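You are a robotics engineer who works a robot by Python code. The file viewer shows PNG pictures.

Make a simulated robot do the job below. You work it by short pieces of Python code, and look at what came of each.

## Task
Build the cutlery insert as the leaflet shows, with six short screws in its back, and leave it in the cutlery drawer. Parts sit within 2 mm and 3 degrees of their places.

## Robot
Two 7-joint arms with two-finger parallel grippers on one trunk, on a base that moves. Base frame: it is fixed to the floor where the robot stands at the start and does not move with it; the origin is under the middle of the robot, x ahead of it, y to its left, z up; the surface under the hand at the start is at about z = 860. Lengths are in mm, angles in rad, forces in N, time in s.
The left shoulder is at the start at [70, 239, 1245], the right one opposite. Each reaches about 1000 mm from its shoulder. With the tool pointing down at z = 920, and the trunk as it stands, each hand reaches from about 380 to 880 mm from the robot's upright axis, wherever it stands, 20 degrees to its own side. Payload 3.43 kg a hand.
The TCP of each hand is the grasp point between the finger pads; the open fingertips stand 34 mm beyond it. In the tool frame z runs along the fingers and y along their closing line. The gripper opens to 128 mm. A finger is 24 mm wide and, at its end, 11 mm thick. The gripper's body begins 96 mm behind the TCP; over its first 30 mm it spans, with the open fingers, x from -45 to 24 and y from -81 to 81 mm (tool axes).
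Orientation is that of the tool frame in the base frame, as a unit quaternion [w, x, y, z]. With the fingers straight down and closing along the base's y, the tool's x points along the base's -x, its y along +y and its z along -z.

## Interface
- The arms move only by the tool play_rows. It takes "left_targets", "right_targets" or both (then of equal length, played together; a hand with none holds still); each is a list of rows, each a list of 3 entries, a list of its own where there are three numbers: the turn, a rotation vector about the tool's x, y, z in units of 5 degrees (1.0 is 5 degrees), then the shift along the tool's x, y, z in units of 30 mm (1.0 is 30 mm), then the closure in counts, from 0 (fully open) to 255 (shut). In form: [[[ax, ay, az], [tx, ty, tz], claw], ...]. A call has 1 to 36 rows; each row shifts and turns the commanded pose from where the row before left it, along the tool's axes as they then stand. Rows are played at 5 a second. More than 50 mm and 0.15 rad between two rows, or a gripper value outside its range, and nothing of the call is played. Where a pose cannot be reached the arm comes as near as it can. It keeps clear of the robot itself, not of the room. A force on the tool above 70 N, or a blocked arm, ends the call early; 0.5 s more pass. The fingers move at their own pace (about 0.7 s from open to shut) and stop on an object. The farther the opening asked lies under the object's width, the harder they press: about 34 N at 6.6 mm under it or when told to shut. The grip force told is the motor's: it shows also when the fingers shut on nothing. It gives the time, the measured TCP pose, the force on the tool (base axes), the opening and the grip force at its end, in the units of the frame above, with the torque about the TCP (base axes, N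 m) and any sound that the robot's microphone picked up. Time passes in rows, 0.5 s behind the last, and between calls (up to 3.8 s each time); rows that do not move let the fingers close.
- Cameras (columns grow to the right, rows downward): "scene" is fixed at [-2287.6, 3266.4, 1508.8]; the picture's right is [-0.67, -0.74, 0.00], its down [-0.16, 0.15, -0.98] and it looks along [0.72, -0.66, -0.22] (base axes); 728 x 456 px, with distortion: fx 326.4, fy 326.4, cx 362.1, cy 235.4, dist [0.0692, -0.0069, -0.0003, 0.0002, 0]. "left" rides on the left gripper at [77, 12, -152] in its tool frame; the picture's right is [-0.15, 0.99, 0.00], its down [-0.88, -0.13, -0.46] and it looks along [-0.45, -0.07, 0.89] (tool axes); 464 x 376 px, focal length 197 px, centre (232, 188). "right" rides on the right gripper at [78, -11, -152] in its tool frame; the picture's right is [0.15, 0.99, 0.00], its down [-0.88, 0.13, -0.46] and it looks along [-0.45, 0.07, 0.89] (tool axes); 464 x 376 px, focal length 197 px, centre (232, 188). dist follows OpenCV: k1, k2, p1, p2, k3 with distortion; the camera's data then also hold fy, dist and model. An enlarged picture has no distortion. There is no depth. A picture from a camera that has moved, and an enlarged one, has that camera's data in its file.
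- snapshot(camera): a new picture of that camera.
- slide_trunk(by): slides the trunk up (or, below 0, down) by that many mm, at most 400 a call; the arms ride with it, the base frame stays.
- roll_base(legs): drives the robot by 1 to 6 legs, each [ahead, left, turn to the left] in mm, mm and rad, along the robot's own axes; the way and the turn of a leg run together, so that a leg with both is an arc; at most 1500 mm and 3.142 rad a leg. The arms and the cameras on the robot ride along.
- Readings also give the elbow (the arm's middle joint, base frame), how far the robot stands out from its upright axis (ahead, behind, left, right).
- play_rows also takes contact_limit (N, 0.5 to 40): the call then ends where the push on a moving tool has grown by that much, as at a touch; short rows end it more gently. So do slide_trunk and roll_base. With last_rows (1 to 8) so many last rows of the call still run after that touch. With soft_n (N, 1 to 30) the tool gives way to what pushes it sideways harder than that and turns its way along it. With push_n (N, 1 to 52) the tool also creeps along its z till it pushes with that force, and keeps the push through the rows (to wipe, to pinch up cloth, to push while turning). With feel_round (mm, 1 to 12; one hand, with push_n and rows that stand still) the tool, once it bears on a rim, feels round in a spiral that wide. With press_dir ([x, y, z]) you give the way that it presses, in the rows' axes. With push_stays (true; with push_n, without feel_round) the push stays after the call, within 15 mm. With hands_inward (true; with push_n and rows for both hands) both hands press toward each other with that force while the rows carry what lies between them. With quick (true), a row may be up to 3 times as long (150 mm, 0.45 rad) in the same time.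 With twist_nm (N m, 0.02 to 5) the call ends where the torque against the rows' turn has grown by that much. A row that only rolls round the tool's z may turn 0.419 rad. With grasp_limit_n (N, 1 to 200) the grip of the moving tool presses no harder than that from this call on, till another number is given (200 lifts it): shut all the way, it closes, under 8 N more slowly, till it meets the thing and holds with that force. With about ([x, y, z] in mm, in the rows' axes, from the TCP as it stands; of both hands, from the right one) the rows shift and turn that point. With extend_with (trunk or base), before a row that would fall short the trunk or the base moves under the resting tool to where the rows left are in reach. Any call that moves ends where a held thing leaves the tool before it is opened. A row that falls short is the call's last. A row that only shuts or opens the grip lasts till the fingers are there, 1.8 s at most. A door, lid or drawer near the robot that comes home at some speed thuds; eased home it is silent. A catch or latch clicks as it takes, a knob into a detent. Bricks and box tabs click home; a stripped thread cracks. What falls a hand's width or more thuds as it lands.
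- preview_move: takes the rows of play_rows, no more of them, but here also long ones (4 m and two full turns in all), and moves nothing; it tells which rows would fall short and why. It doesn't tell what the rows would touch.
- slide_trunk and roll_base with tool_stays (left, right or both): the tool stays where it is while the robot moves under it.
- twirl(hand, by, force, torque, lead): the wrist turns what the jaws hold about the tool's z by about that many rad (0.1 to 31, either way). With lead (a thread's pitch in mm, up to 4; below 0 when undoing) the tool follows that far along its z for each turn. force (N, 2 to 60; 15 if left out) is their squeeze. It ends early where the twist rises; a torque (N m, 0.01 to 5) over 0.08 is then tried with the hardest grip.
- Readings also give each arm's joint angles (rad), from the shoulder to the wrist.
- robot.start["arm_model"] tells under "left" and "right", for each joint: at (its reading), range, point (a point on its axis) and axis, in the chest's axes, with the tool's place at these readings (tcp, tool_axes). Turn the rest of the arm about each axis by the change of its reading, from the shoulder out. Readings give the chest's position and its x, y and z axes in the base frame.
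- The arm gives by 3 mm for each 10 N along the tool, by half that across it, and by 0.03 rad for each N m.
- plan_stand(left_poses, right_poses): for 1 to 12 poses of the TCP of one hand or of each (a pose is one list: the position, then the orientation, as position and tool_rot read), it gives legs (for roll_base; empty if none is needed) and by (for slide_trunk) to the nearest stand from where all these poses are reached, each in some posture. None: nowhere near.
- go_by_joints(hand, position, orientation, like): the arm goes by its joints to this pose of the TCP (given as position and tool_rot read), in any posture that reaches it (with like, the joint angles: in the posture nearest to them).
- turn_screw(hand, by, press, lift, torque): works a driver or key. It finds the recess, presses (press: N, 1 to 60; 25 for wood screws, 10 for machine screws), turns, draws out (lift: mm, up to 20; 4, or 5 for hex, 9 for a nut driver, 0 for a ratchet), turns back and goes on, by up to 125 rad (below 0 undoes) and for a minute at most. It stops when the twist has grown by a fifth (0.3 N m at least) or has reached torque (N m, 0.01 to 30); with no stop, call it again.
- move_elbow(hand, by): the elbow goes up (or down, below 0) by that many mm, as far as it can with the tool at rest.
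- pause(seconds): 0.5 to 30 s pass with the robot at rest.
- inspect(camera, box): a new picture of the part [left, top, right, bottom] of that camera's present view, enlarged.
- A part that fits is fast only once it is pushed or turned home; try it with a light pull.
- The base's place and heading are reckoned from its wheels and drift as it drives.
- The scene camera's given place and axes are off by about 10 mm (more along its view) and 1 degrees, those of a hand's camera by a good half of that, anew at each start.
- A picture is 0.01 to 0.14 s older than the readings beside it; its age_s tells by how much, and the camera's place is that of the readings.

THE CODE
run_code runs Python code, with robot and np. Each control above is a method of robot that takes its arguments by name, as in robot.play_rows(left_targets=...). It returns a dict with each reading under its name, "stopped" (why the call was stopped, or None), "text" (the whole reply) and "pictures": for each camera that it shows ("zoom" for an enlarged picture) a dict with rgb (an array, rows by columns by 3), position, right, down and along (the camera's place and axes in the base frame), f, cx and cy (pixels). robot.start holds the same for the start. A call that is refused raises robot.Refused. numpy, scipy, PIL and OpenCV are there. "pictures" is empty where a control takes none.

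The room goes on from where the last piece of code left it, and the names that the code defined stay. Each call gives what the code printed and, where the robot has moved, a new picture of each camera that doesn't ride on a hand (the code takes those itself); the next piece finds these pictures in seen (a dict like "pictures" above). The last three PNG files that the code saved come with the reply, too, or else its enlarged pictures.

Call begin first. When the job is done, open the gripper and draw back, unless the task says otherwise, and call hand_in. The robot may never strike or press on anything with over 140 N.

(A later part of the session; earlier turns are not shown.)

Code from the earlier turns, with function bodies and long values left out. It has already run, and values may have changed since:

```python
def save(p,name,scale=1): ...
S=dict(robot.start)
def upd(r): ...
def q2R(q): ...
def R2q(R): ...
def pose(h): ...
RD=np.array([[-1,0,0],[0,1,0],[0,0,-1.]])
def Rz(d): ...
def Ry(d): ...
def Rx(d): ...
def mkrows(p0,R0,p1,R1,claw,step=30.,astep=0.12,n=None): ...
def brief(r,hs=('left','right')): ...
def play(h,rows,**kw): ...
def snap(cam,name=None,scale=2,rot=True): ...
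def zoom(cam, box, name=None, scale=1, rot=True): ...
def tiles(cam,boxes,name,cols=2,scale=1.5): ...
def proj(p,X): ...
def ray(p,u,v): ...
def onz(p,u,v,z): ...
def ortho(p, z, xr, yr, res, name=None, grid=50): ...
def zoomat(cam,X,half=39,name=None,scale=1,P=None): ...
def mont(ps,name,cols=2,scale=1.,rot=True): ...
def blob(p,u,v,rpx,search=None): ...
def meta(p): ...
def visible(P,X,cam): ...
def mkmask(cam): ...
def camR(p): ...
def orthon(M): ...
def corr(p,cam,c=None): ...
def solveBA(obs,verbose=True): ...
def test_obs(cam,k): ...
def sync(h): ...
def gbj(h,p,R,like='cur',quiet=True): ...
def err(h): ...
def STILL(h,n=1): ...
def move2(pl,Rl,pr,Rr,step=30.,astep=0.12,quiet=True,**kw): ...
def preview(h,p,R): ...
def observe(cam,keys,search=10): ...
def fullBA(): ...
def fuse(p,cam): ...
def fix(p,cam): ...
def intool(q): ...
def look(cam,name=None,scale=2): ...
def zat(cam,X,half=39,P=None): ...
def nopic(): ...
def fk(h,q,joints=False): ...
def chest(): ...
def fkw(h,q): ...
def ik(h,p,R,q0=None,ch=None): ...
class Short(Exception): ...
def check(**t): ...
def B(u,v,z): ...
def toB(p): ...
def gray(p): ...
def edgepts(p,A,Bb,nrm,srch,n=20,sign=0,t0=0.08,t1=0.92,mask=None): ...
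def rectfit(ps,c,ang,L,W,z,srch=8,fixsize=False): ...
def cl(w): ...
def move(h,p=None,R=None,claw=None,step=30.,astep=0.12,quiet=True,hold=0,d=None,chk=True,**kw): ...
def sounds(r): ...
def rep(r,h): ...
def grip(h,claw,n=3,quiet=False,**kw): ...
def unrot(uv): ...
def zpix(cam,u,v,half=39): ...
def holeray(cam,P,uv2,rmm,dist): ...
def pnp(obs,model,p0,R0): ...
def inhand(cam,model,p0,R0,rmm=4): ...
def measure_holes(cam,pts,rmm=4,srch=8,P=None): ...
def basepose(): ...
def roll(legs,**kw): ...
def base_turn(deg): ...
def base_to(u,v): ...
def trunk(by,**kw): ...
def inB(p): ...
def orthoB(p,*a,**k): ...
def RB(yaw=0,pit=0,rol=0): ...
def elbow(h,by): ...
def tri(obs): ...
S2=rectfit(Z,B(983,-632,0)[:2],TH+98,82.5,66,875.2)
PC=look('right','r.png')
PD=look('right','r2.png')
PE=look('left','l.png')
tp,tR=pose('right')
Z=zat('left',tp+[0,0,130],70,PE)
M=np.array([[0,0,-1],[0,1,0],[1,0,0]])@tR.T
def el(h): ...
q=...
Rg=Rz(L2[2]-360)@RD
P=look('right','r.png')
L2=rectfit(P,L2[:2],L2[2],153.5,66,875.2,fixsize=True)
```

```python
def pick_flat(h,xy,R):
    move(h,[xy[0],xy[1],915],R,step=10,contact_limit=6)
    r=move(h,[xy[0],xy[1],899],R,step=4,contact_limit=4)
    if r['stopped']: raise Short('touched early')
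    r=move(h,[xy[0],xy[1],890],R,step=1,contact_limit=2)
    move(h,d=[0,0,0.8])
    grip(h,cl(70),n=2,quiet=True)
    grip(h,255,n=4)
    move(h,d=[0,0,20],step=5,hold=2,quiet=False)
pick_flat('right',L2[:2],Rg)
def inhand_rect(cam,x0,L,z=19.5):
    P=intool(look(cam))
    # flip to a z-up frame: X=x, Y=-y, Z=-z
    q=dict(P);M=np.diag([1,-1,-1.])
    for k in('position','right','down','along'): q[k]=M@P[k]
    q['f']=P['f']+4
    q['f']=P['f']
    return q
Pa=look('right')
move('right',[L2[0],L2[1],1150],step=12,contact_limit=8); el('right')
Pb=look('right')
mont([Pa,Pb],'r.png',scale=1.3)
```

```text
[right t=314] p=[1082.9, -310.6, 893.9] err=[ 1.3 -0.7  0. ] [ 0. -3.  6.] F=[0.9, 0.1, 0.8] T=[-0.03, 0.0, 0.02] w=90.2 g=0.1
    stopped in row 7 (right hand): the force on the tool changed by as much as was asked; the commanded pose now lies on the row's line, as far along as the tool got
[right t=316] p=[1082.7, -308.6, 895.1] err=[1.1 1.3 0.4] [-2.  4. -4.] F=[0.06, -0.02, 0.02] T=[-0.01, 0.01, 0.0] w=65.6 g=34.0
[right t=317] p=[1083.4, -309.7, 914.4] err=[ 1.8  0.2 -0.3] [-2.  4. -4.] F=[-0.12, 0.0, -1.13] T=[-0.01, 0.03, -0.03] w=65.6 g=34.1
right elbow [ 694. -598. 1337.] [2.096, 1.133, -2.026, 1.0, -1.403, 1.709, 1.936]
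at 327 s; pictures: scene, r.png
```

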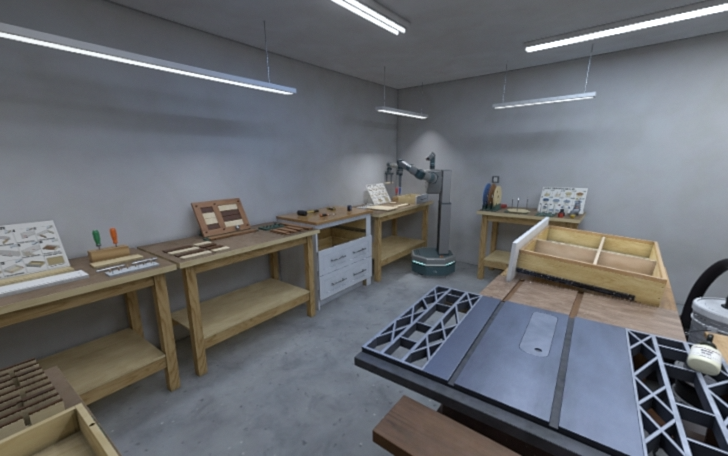

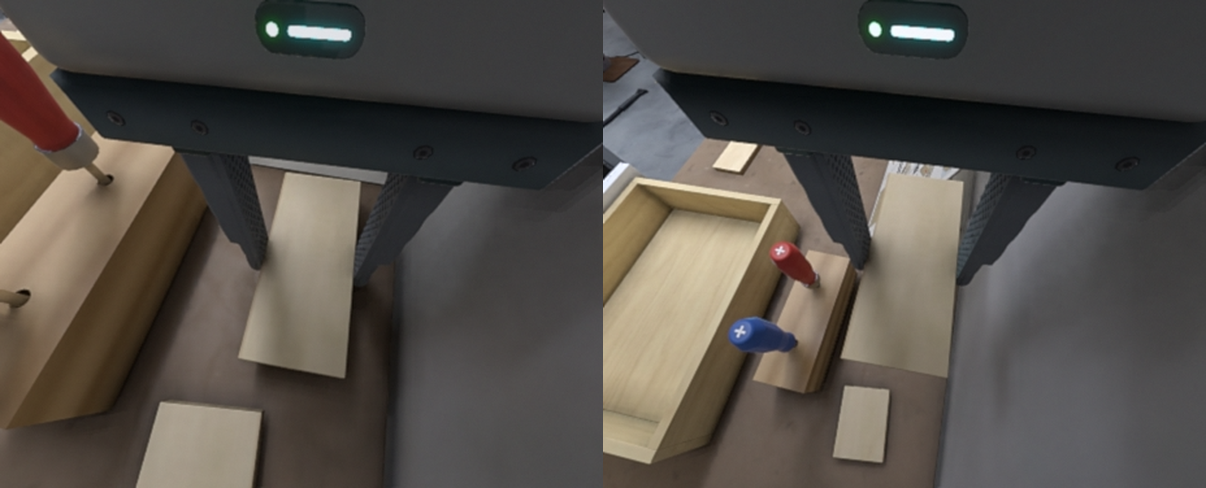

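```python
move('right',B(850,-470,1150),step=20); el('right')
move('right',B(760,-330,1130),RB(-220),step=20,astep=0.08); el('right')
move('right',B(700,-20,1020),RB(-90),step=20,astep=0.08); el('right')
P=look('right','r.png')
def put_flat(h,xy,R,openw=88):
    move(h,[xy[0],xy[1],915],R,step=15)
    r=move(h,[xy[0],xy[1],888],R,step=1.5,contact_limit=2.5)
    grip(h,cl(openw),n=3,quiet=True)
    move(h,d=[0,0,60],step=15)
put_flat('right',B(700,-20,0),RB(-90))
P=look('right','r2.png')
```

```text
right elbow [ 624. -707. 1290.] [2.299, 1.457, -1.979, 1.754, -1.433, 1.866, 2.407]
right elbow [ 660. -654. 1328.] [2.26, 1.274, -2.026, 2.077, -1.306, 1.665, 2.075]
right elbow [ 745. -352. 1327.] [1.82, 0.562, -1.88, 1.831, -1.414, 1.351, 0.258]
[right t=345] p=[694.2, 94.8, 895.0] err=[ 0.5 -1.   0. ] [ 0.  0. -2.] F=[-0.1, 0.0, -0.9] T=[0.04, 0.02, 0.0] w=65.6 g=34.1
    stopped in row 16 (right hand): the force on the tool changed by as much as was asked; the commanded pose now lies on the row's line, as far along as the tool got
at 347 s; pictures: scene, r.png, r2.png
```

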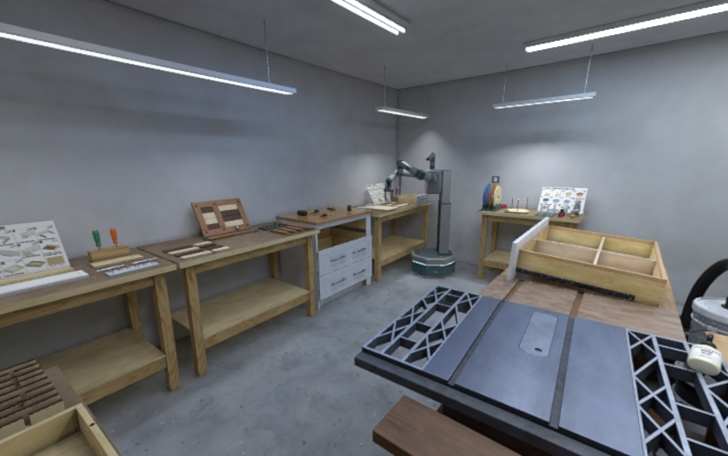

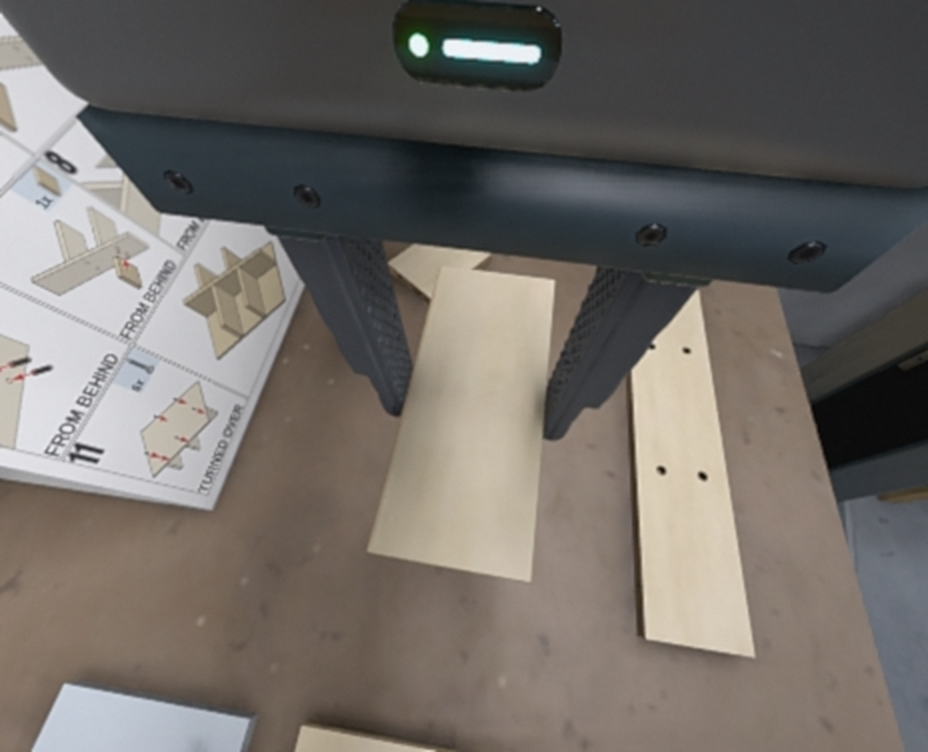

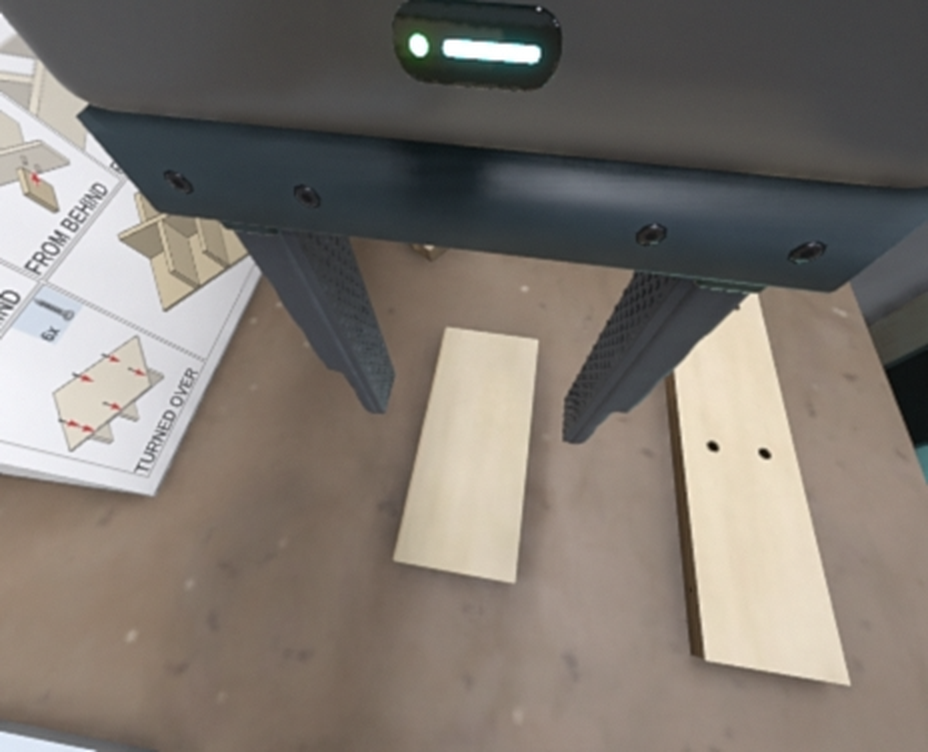

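```python
move('right',B(720,-100,1100),RB(-120))
move('right',B(820,-290,1190),RB(-230),astep=0.1); el('right')
Rg=Rz(S2[2]-360)@RD
move('right',B(970,-470,1190),Rg,step=20); el('right')
q,e1,e2=ik('right',[S2[0],S2[1],1150],Rg); print(e1,toB(fkw('right',q)[2][3]).round(0))
move('right',B(990,-560,1160),Rg,step=20); el('right')
move('right',[S2[0],S2[1],1130],Rg,step=15); el('right')
move('right',[S2[0],S2[1],950],Rg,step=10,contact_limit=8,quiet=False); el('right')
P=look('right','r.png')
S2=rectfit(P,S2[:2],S2[2],82.5,66,875.2,fixsize=True)
```

```text
right elbow [ 683. -598. 1376.] [2.286, 1.098, -2.026, 1.789, -1.23, 1.691, 2.119]
right elbow [ 672. -626. 1353.] [2.279, 1.189, -2.108, 1.215, -1.384, 1.775, 2.0]
0.002820841619344503 [ 653. -669. 1319.]
right elbow [ 668. -646. 1330.] [2.239, 1.257, -2.103, 1.045, -1.457, 1.758, 1.77]
right elbow [ 650. -675. 1305.] [2.232, 1.351, -2.098, 0.991, -1.52, 1.744, 1.639]
[right t=368] p=[1074.9, -461.4, 950.4] err=[1.  0.4 0.4] [ 3.  0. -3.] F=[0.9, 0.2, 0.4] T=[-0.01, 0.01, 0.0] w=87.4 g=0.1
right elbow [ 652. -677. 1258.] [1.847, 1.388, -2.129, 1.047, -1.379, 1.346, 1.655]
rect [1072.8  -463.05  108.23   82.52   65.99] n [20, 20, 20, 20] mad 0.07
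at 368 s; pictures: scene, r.png
```

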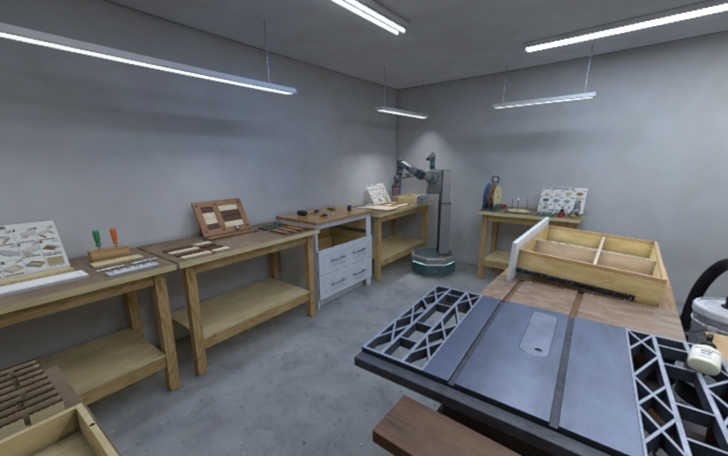

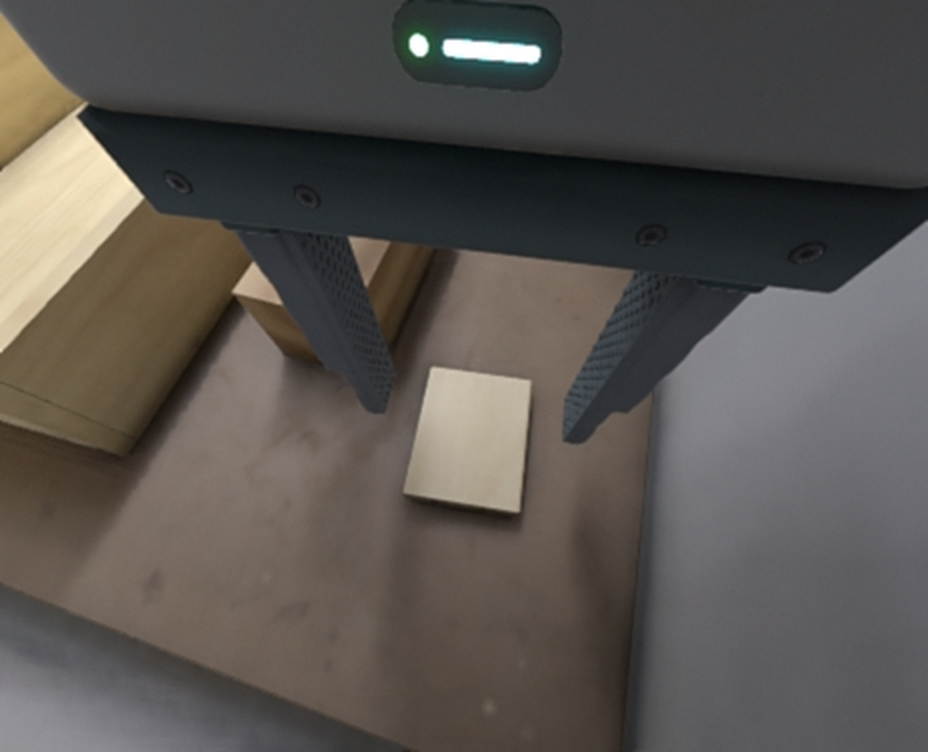

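```python
pick_flat('right',S2[:2],Rg)
move('right',[S2[0],S2[1],1150],step=12,contact_limit=8); el('right')
move('right',B(970,-480,1165),step=20); el('right')
move('right',B(870,-400,1170),RB(-240),step=20); el('right')
move('right',B(800,-250,1150),RB(-200),step=20); el('right')
move('right',B(760,-70,1080),RB(-90),step=20,astep=0.09); el('right')
move('right',B(805,-70,1000),RB(-90),step=20)
put_flat('right',B(805,-70,0),RB(-90))
move('right',B(740,-70,1080),RB(-90))
P=look('right','r2.png')
```

```text
[right t=374] p=[1073.2, -463.5, 894.3] err=[ 0.4 -0.4  0. ] [-2.  1. -3.] F=[0.9, -0.2, 1.7] T=[-0.04, 0.06, 0.01] w=87.3 g=0.1
    stopped in row 7 (right hand): the force on the tool changed by as much as was asked; the commanded pose now lies on the row's line, as far along as the tool got
[right t=376] p=[1074.4, -464.9, 895.6] err=[ 1.6 -1.8  0.5] [ 1.  4. -3.] F=[-0.11, -0.08, 0.04] T=[0.0, 0.02, 0.02] w=65.1 g=33.9
[right t=377] p=[1074.2, -463.0, 915.2] err=[1.4 0.1 0.1] [ 2.  6. -3.] F=[0.18, -0.15, -0.43] T=[0.0, 0.02, 0.01] w=65.1 g=34.1
[right t=380] p=[1076.2, -461.8, 950.4] err=[0. 0. 0.] [0. 0. 0.] F=[-0.2, -0.9, -0.4] T=[-0.05, 0.0, 0.02] w=0.0 g=23.9
    stopped in row 4 (right hand): the held thing left the tool; the commanded pose is now the measured one
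right elbow [ 652. -676. 1253.] [1.81, 1.391, -2.08, 1.04, -1.391, 1.36, 1.649]
right elbow [ 673. -636. 1323.] [2.14, 1.237, -1.934, 1.241, -1.457, 1.798, 2.014]
right elbow [ 659. -659. 1319.] [2.192, 1.299, -1.904, 1.691, -1.379, 1.813, 2.04]
right elbow [ 701. -579. 1347.] [2.093, 1.08, -1.871, 1.881, -1.29, 1.655, 1.737]
right elbow [ 749. -410. 1328.] [1.829, 0.703, -1.747, 1.772, -1.382, 1.527, 0.086]
[right t=400] p=[802.1, 65.3, 893.4] err=[-3.4  1.5  0. ] [-6. -0. -3.] F=[0.0, 0.0, -0.2] T=[0.0, 0.0, -0.01] w=0.0 g=23.3
    stopped in row 16 (right hand): the force on the tool changed by as much as was asked; the commanded pose now lies on the row's line, as far along as the tool got
at 405 s; pictures: scene, r2.png
```

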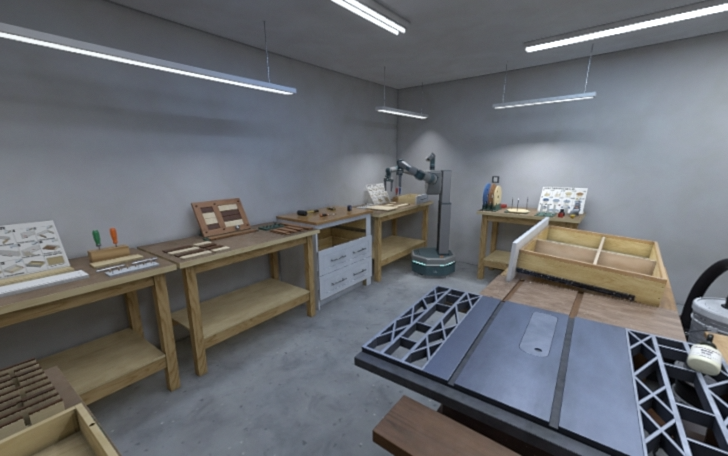

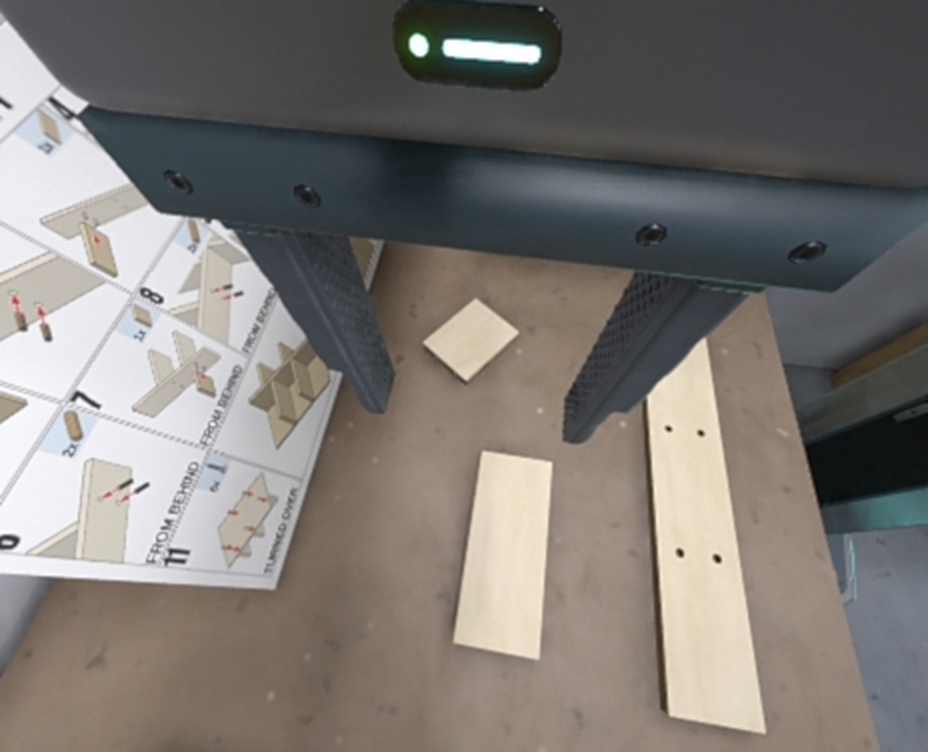

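```python
class Stop(Exception): pass
_move=move
def move(h,*a,touch=False,**k):
    r=_move(h,*a,**k)
    if r['stopped'] and not(touch and 'as much as was asked' in r['stopped']) and not k.get('push_n'): raise Stop(r['stopped'])
    return r
def pick_flat(h,xy,R,force=None,lift=0.8):
    move(h,[xy[0],xy[1],915],R,step=10,contact_limit=6)
    move(h,[xy[0],xy[1],899],R,step=4,contact_limit=4)
    move(h,[xy[0],xy[1],890],R,step=1,contact_limit=2,touch=True)
    move(h,d=[0,0,lift])
    grip(h,cl(70),n=2,quiet=True)
    if force: grip(h,255,n=7,grasp_limit_n=force)
    else: grip(h,255,n=4)
def put_flat(h,xy,R,openw=88):
    move(h,[xy[0],xy[1],915],R,step=15)
    r=move(h,[xy[0],xy[1],888],R,step=1.5,contact_limit=2.5,touch=True)
    grip(h,cl(openw),n=3,quiet=True)
    move(h,d=[0,0,60],step=15)
gbj('right',B(740,-90,1120),RB(-90))
move('right',B(820,-290,1190),RB(-230),astep=0.1)
move('right',B(970,-470,1190),Rg,step=20)
move('right',B(990,-560,1160),Rg,step=20); el('right')
P=look('right','r.png')
orthoB(P,875.2,[820,1120],[-850,-330],0.5,'o.png',20)
```

```text
right elbow [ 670. -644. 1319.] [2.135, 1.267, -1.943, 1.047, -1.518, 1.798, 1.782]
at 417 s; pictures: scene, r.png, o.png
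```

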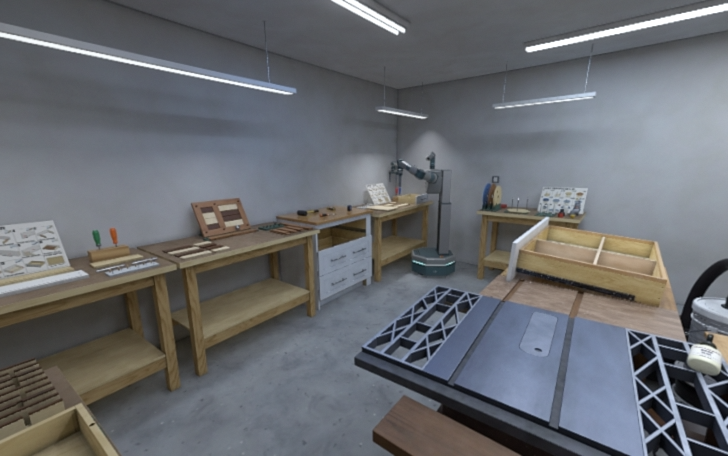

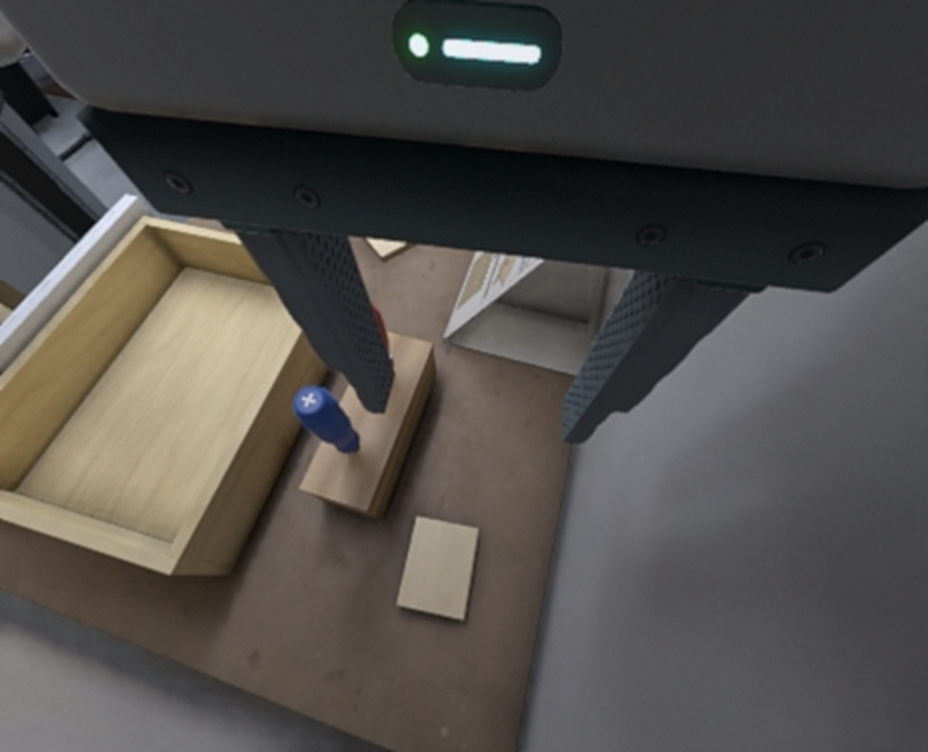

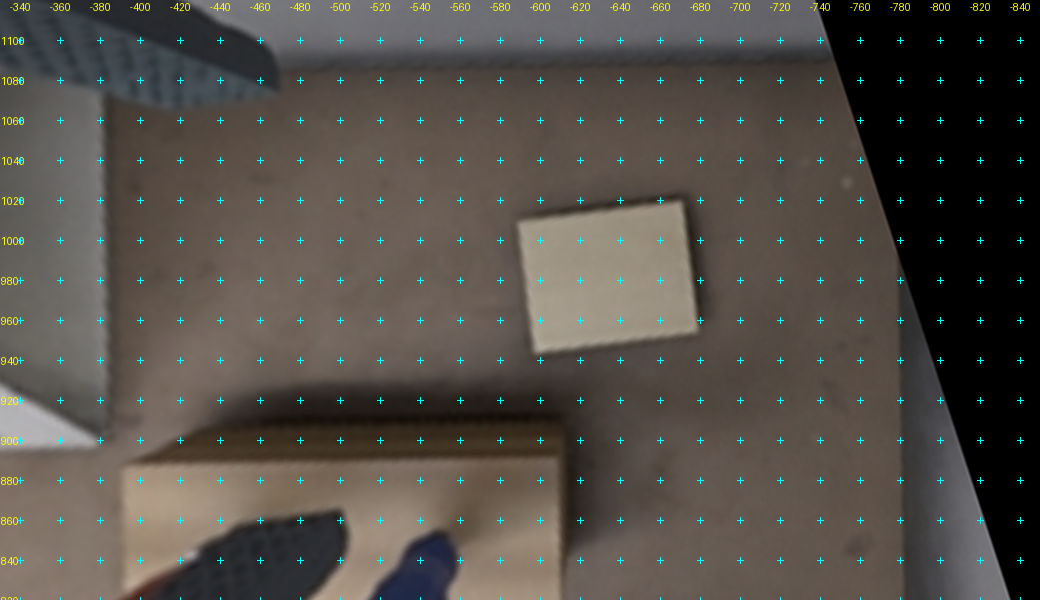

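```python
def toolup(P):
    P=intool(P); q=dict(P);M=np.diag([1,-1,-1.])
    for k in('position','right','down','along'): q[k]=M@P[k]
    return q
def slip(cam,L,x0=0):
    P=look(cam); Z=toolup(zat(cam,P['tp']+P['tR']@np.array([x0,0,19.]),65,P))
    c=Z['position']; out=[]
    for xx in(x0-L/2+12,x0+L/2-12):
        a=edgepts(Z,np.array([xx-8,33,-19.]),np.array([xx+8,33,-19.]),np.array([0,1.,0]),5,n=8,sign=-1)
        b=edgepts(Z,np.array([xx-8,-33,-19.]),np.array([xx+8,-33,-19.]),np.array([0,-1.,0]),5,n=8,sign=-1)
        if len(a) and len(b):
            w=np.median(a[:,1])-np.median(b[:,1]); out.append(round((c[2]+19)*66/w-c[2],2))
    print('t',S['t'],'top face at tool z',out,'w',S[cam+'_width'],'g',S[cam+'_gripper_force']); return out
move('right',[S2[0],S2[1],1130],Rg,step=15)
move('right',[S2[0],S2[1],950],Rg,step=10,contact_limit=8)
P=look('right'); S2=rectfit(P,S2[:2],S2[2],82.5,66,875.2,fixsize=True)
Rg=Rz(S2[2]-360)@RD
pick_flat('right',S2[:2],Rg,force=14,lift=0.5)
slip('right',82.5)
move('right',d=[0,0,6],step=3); slip('right',82.5)
for i in range(3): upd(robot.pause(seconds=1.5)); slip('right',82.5)
for i in range(2):
    move('right',d=[0,0,15],step=12,contact_limit=8); move('right',d=[0,0,-15],step=12); slip('right',82.5)
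P=look('right'); mont([zat('right',P['tp']+[0,0,-20],65,P)],'z1.png',cols=1,scale=2)
```

```text
rect [1074.58 -463.44  106.78   82.5    65.98] n [20, 20, 20, 20] mad 0.07
[right t=431] p=[1076.3, -462.7, 894.4] err=[1.7 0.7 0. ] [-2.  1. -2.] F=[0.0, -0.1, -0.3] T=[0.0, 0.03, -0.02] w=87.5 g=0.1
    stopped in row 8 (right hand): the force on the tool changed by as much as was asked; the commanded pose now lies on the row's line, as far along as the tool got
[right t=434] p=[1076.1, -463.7, 895.0] err=[ 1.5 -0.3  0.1] [1. 4. 1.] F=[0.14, -0.27, 0.87] T=[0.01, -0.02, -0.01] w=65.7 g=11.5
t 434.2 top face at tool z [np.float64(20.51), np.float64(20.0)] w 65.7 g 11.5
t 435.0 top face at tool z [np.float64(20.65), np.float64(19.97)] w 65.7 g 11.4
t 436.5 top face at tool z [np.float64(20.65), np.float64(19.98)] w 65.7 g 11.6
t 438.0 top face at tool z [np.float64(20.65), np.float64(19.97)] w 65.7 g 11.4
t 439.5 top face at tool z [np.float64(20.67), np.float64(19.96)] w 65.7 g 11.5
t 441.6 top face at tool z [np.float64(20.64), np.float64(19.96)] w 65.7 g 11.7
t 443.7 top face at tool z [np.float64(20.68), np.float64(19.98)] w 65.7 g 11.1
at 444 s; pictures: scene, z1.png
```

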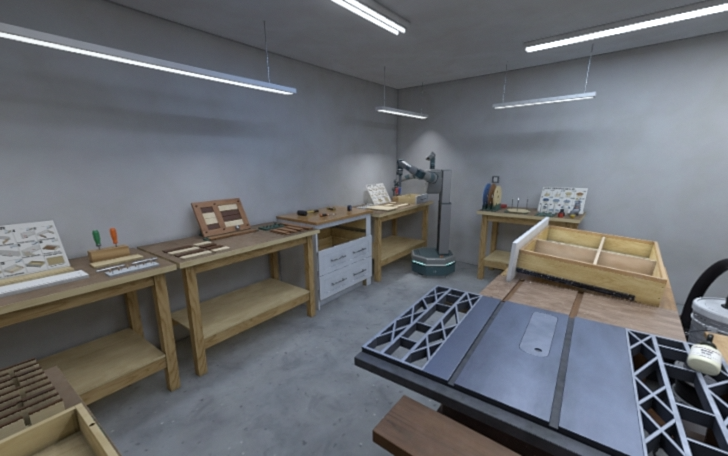

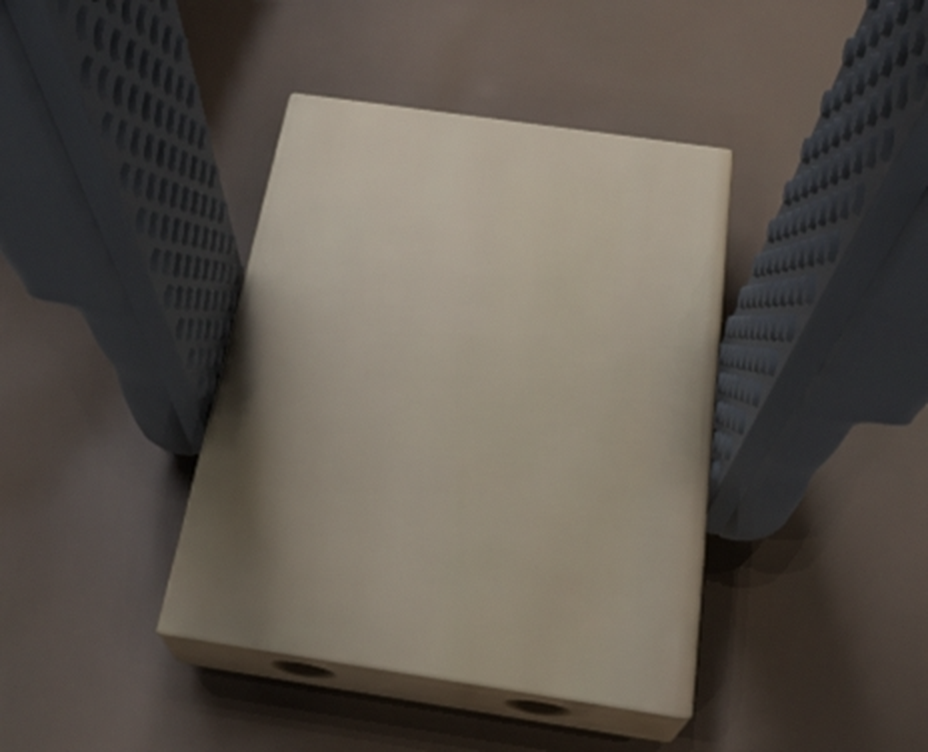

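```python
move('right',[S2[0],S2[1],1000],step=10); slip('right',82.5)
move('right',[S2[0],S2[1],1150],step=12); o=slip('right',82.5)
assert max(o)<23
move('right',B(970,-480,1165),step=15)
move('right',B(870,-400,1170),RB(-240),step=15); el('right')
move('right',B(800,-250,1150),RB(-200),step=15); slip('right',82.5)
move('right',B(760,-70,1080),RB(-90),step=15,astep=0.09)
move('right',B(805,-70,1000),RB(-90),step=15); slip('right',82.5)
put_flat('right',B(805,-70,0),RB(-90))
move('right',B(740,-70,1080),RB(-90))
P=look('right','r2.png')
```

```text
t 446.1 top face at tool z [np.float64(20.51), np.float64(20.86)] w 65.7 g 11.2
t 449.1 top face at tool z [np.float64(20.77), np.float64(20.95)] w 65.7 g 11.1
right elbow [ 666. -655. 1316.] [2.091, 1.306, -1.794, 1.686, -1.401, 1.829, 2.046]
t 457.6 top face at tool z [np.float64(20.71), np.float64(22.85)] w 65.7 g 11.4
t 465.1 top face at tool z [np.float64(20.48), np.float64(20.62)] w 65.7 g 12.0
[right t=470] p=[806.9, 63.9, 894.8] err=[1.4 0.1 0. ] [-3. -0. -3.] F=[0.5, -0.2, 0.0] T=[0.02, 0.0, 0.0] w=65.7 g=11.7
    stopped in row 16 (right hand): the force on the tool changed by as much as was asked; the commanded pose now lies on the row's line, as far along as the tool got
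at 474 s; pictures: scene, r2.png
```

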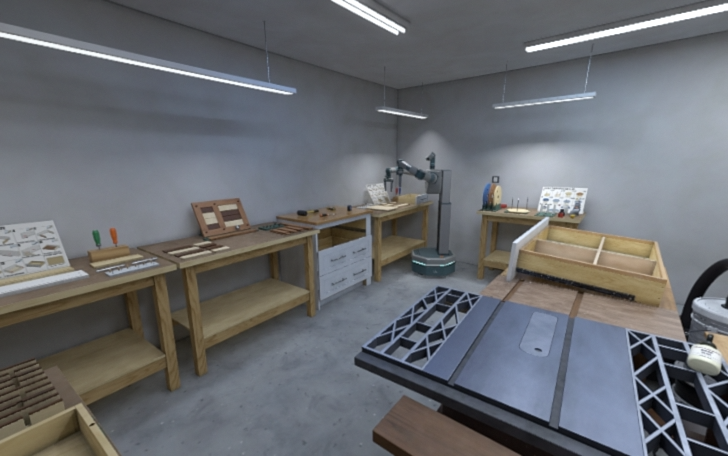

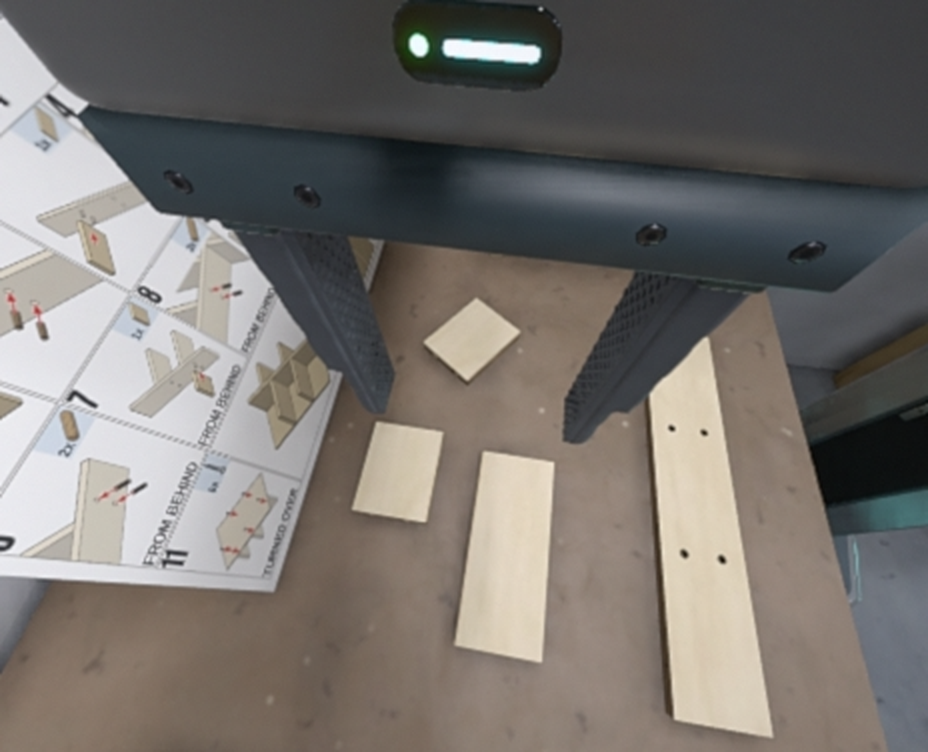

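```python
move('right',B(650,-130,1200),RB(0)); el('right'); el('left')
base_to(100,0)
base_turn(-12)
el('right'); el('left'); print(toB(S['right_position']),toB(S['left_position']))
gbj('right',B(560,-300,1150),RB(0))
gbj('left',B(600,300,1150),RB(0))
move('left',B(820,300,1010),RB(0),claw=cl(40),hold=3)
P=look('left','l.png')
mont([zat('left',B(885,265,880),45,P),zat('left',B(826,200,880),45,P)],'z1.png',scale=1.5)
```

```text
right elbow [ 741. -447. 1358.] [1.913, 0.775, -1.44, 2.058, -1.18, 1.772, -1.194]
left elbow [  -5.  415. 1310.] [1.887, 1.157, -1.391, 2.066, -1.222, 1.909, -2.157]
base [106.4, 8.1, 0.775] [106. -10.   0.] stopped None out [544.0, 299.0, 696.0, 589.0]
base [102.2, 5.6, -0.064] [102. -11.   0.] stopped None out [545.0, 299.0, 697.0, 588.0]
right elbow [ 356. -598. 1360.] [1.913, 0.775, -1.44, 2.058, -1.178, 1.772, -1.192]
left elbow [ 494.  531. 1313.] [1.887, 1.157, -1.391, 2.066, -1.222, 1.909, -2.157]
[ 533.20024253 -317.55854794 1202.3       ] [ 639.4642051   252.01418689 1197.3       ]
at 489 s; pictures: scene, l.png, z1.png
```

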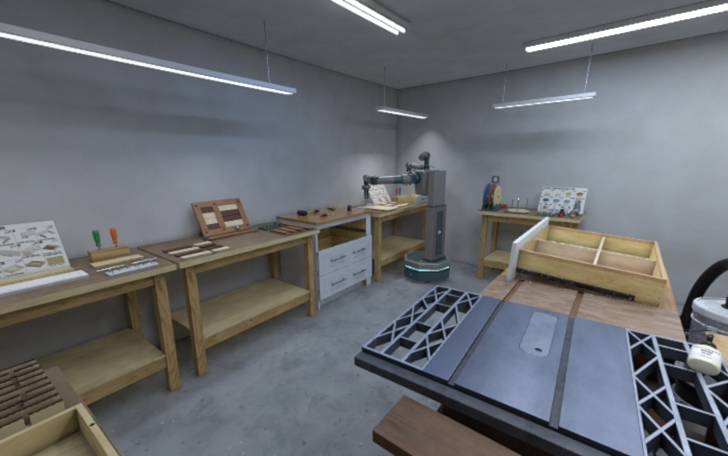

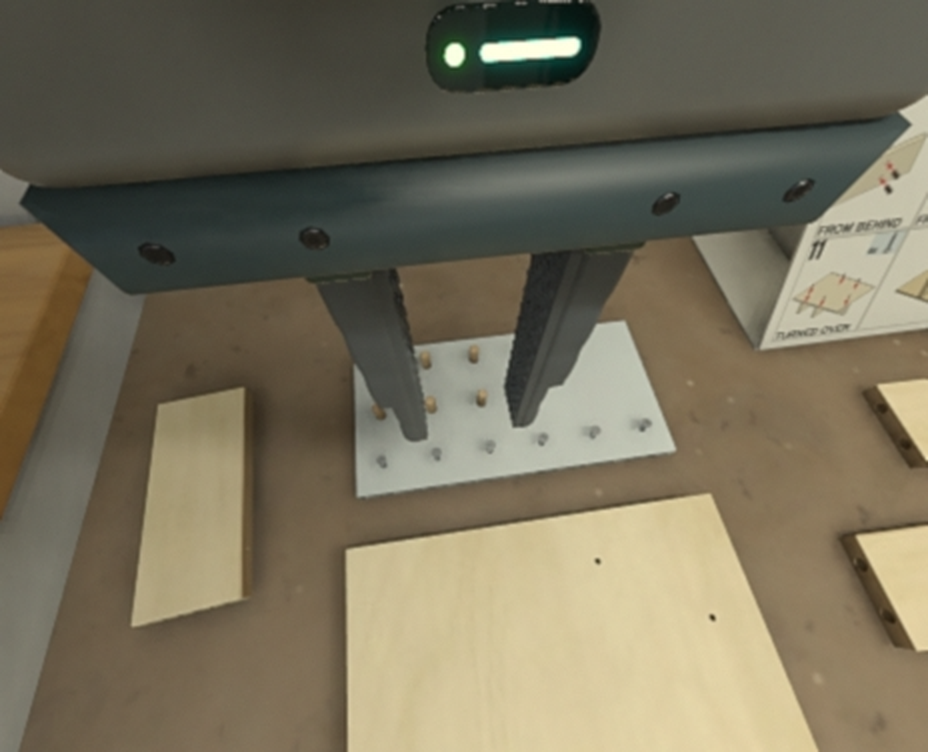

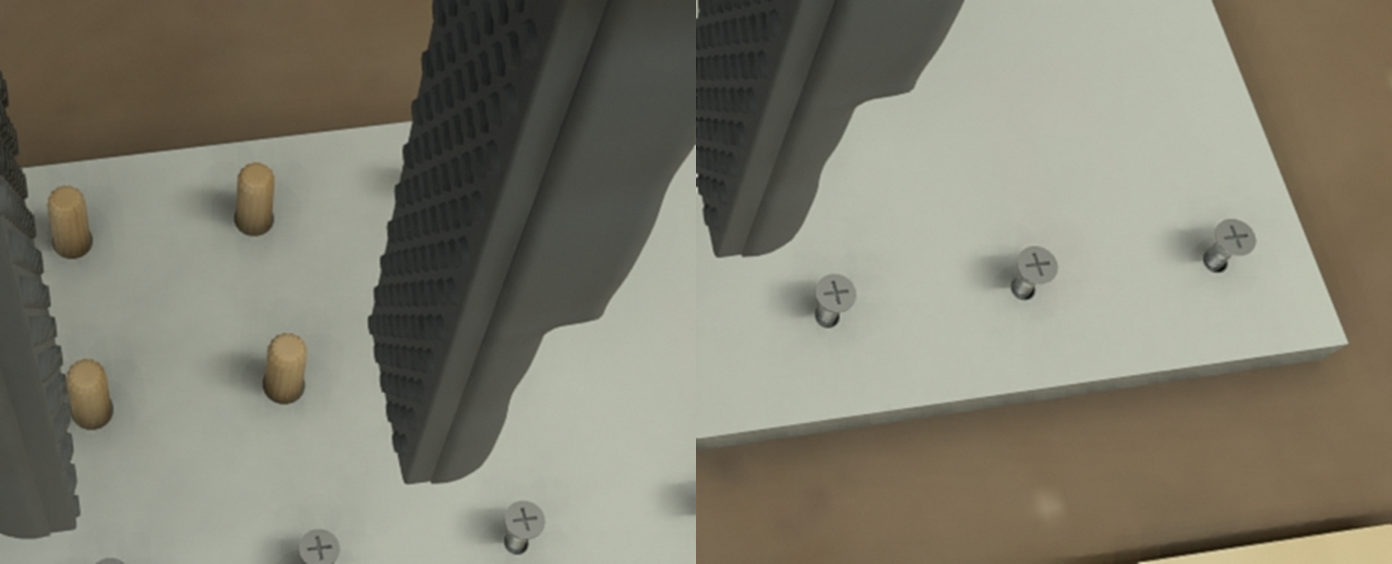

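```python
move('left',B(850,310,990),RB(0),claw=0,hold=4)
P1=look('left'); Z1=zat('left',B(865,300,875),70,P1)
move('left',B(800,310,960),RB(0,-35),hold=3); el('left')
P2=look('left'); Z2=zat('left',B(865,300,875),70,P2)
a=orthoB(Z1,870,[810,940],[190,410],0.25,None,10)
a.save('o.png')
mont([Z1,Z2],'z1.png',scale=1.5)
```

```text
left elbow [ 453.  573. 1205.] [1.278, 1.302, -1.485, 2.056, -2.29, 1.131, -1.983]
at 492 s; pictures: scene, o.png, z1.png
```

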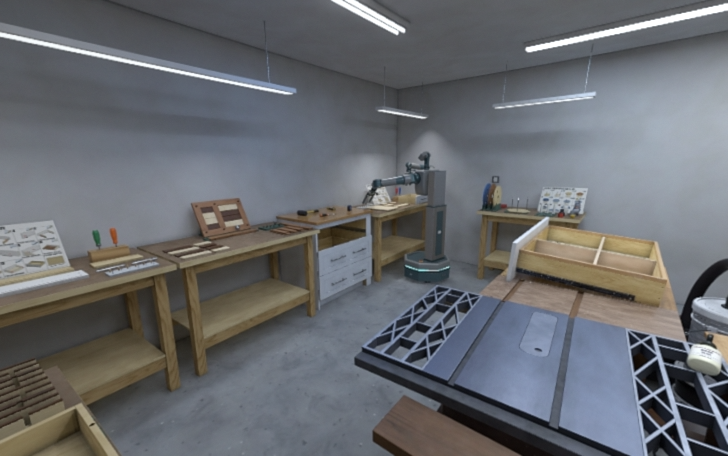

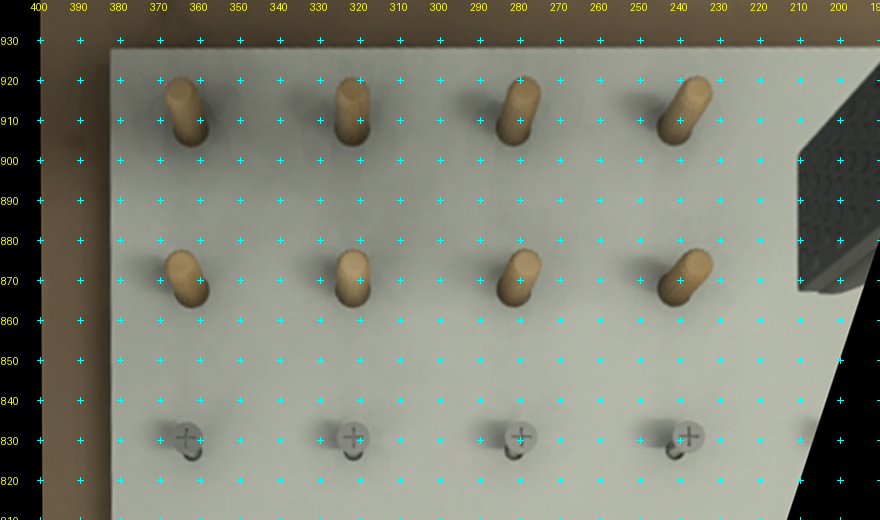

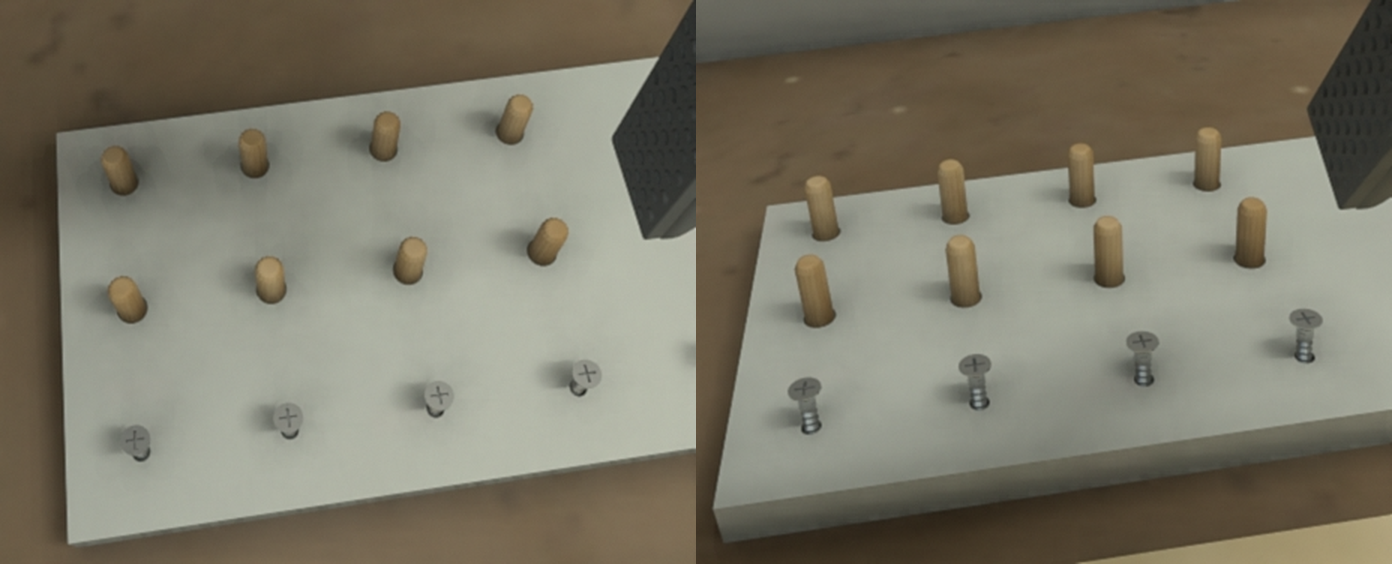

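```python
def mz(uv,k,scale=1.5,cols=2):
    # montage pixel (rotated) -> picture pixel
    u=uv[0]/scale-464*(k%cols); v=uv[1]/scale-376*(k//cols); return 464-u,376-v
for n,a,b in[('corner BL',(56,133),(767,206)),('corner FL',(68,543),(713,508)),('screw1',(135,441),(805,388)),('screw2',(288,417),(975,364)),('screw3',(439,395),(1142,341)),('screw4',(587,374),(1305,319)),('dowel',(123,289),(809,263)),('dowel',(270,268),(960,243)),('dowel',(413,249),(1107,224)),('dowel',(555,229),(1252,205)),('dowelB',(519,105),(1208,134))]:
    X,e=tri([(Z1,mz(a,0)),(Z2,mz(b,1))]); print(n,toB(X).round(1),e)
print(toB(onz(Z2,*mz((723,542),1),860)))
```

```text
corner BL [926.8 382.1 872. ] [0.08 0.08]
corner FL [807.  381.6 871.9] [0.15 0.15]
screw1 [827.7 361.3 883.2] [0.27 0.27]
screw2 [828.3 321.6 882.8] [0.23 0.23]
screw3 [828.4 281.7 882.7] [0.18 0.18]
screw4 [828.3 241.8 882.6] [0.08 0.08]
dowel [866.3 361.3 890.5] [0. 0.]
dowel [866.8 321.5 890.3] [0.08 0.08]
dowel [866.7 282.  890.2] [0.2 0.2]
dowel [867. 242. 890.] [0.2 0.2]
dowelB [906.7 242.4 890.2] [0.37 0.37]
[807.86163796 381.91500771 860.        ]
at 492 s; pictures: none, as the robot has not moved
```

```python
DOW=[(867.0,241.9),(866.8,281.8),(866.7,321.6),(866.4,361.5),(906.9,242.1),(906.8,282.0),(906.6,321.8),(906.4,361.7)]
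def pick_dowel(i,force=22):
    u,v=DOW[i]
    move('left',B(u,v,960),RB(0),claw=cl(28))
    move('left',B(u,v,928),step=10,hold=2)
    move('left',B(u,v,909.5),step=3,contact_limit=4)
    grip('left',cl(12),n=2,quiet=True)
    grip('left',255,n=7,grasp_limit_n=force)
    move('left',d=[0,0,24],step=3,contact_limit=10)
    move('left',d=[0,0,40],step=15,quiet=False)
move('left',B(860,250,980),RB(0))
gbj('left',B(867,242,965),RB(0))
pick_dowel(0)
P=look('left'); Z=zat('left',P['tp']+P['tR']@[0,0,36],39,P)
mont([P,Z],'z1.png',scale=1.5)
```

```text
[left t=502] p=[815.0, 381.5, 909.9] err=[-0.2 -0.2  0.4] [-2.  2.  2.] F=[-0.23, 0.1, 0.57] T=[0.01, 0.05, -0.02] w=6.2 g=26.4
[left t=505] p=[815.5, 380.4, 972.7] err=[ 0.3 -1.3 -0.8] [-2. -0.  2.] F=[-0.2, 0.3, -1.1] T=[-0.04, 0.02, 0.0] w=6.2 g=26.2
at 505 s; pictures: scene, z1.png
```

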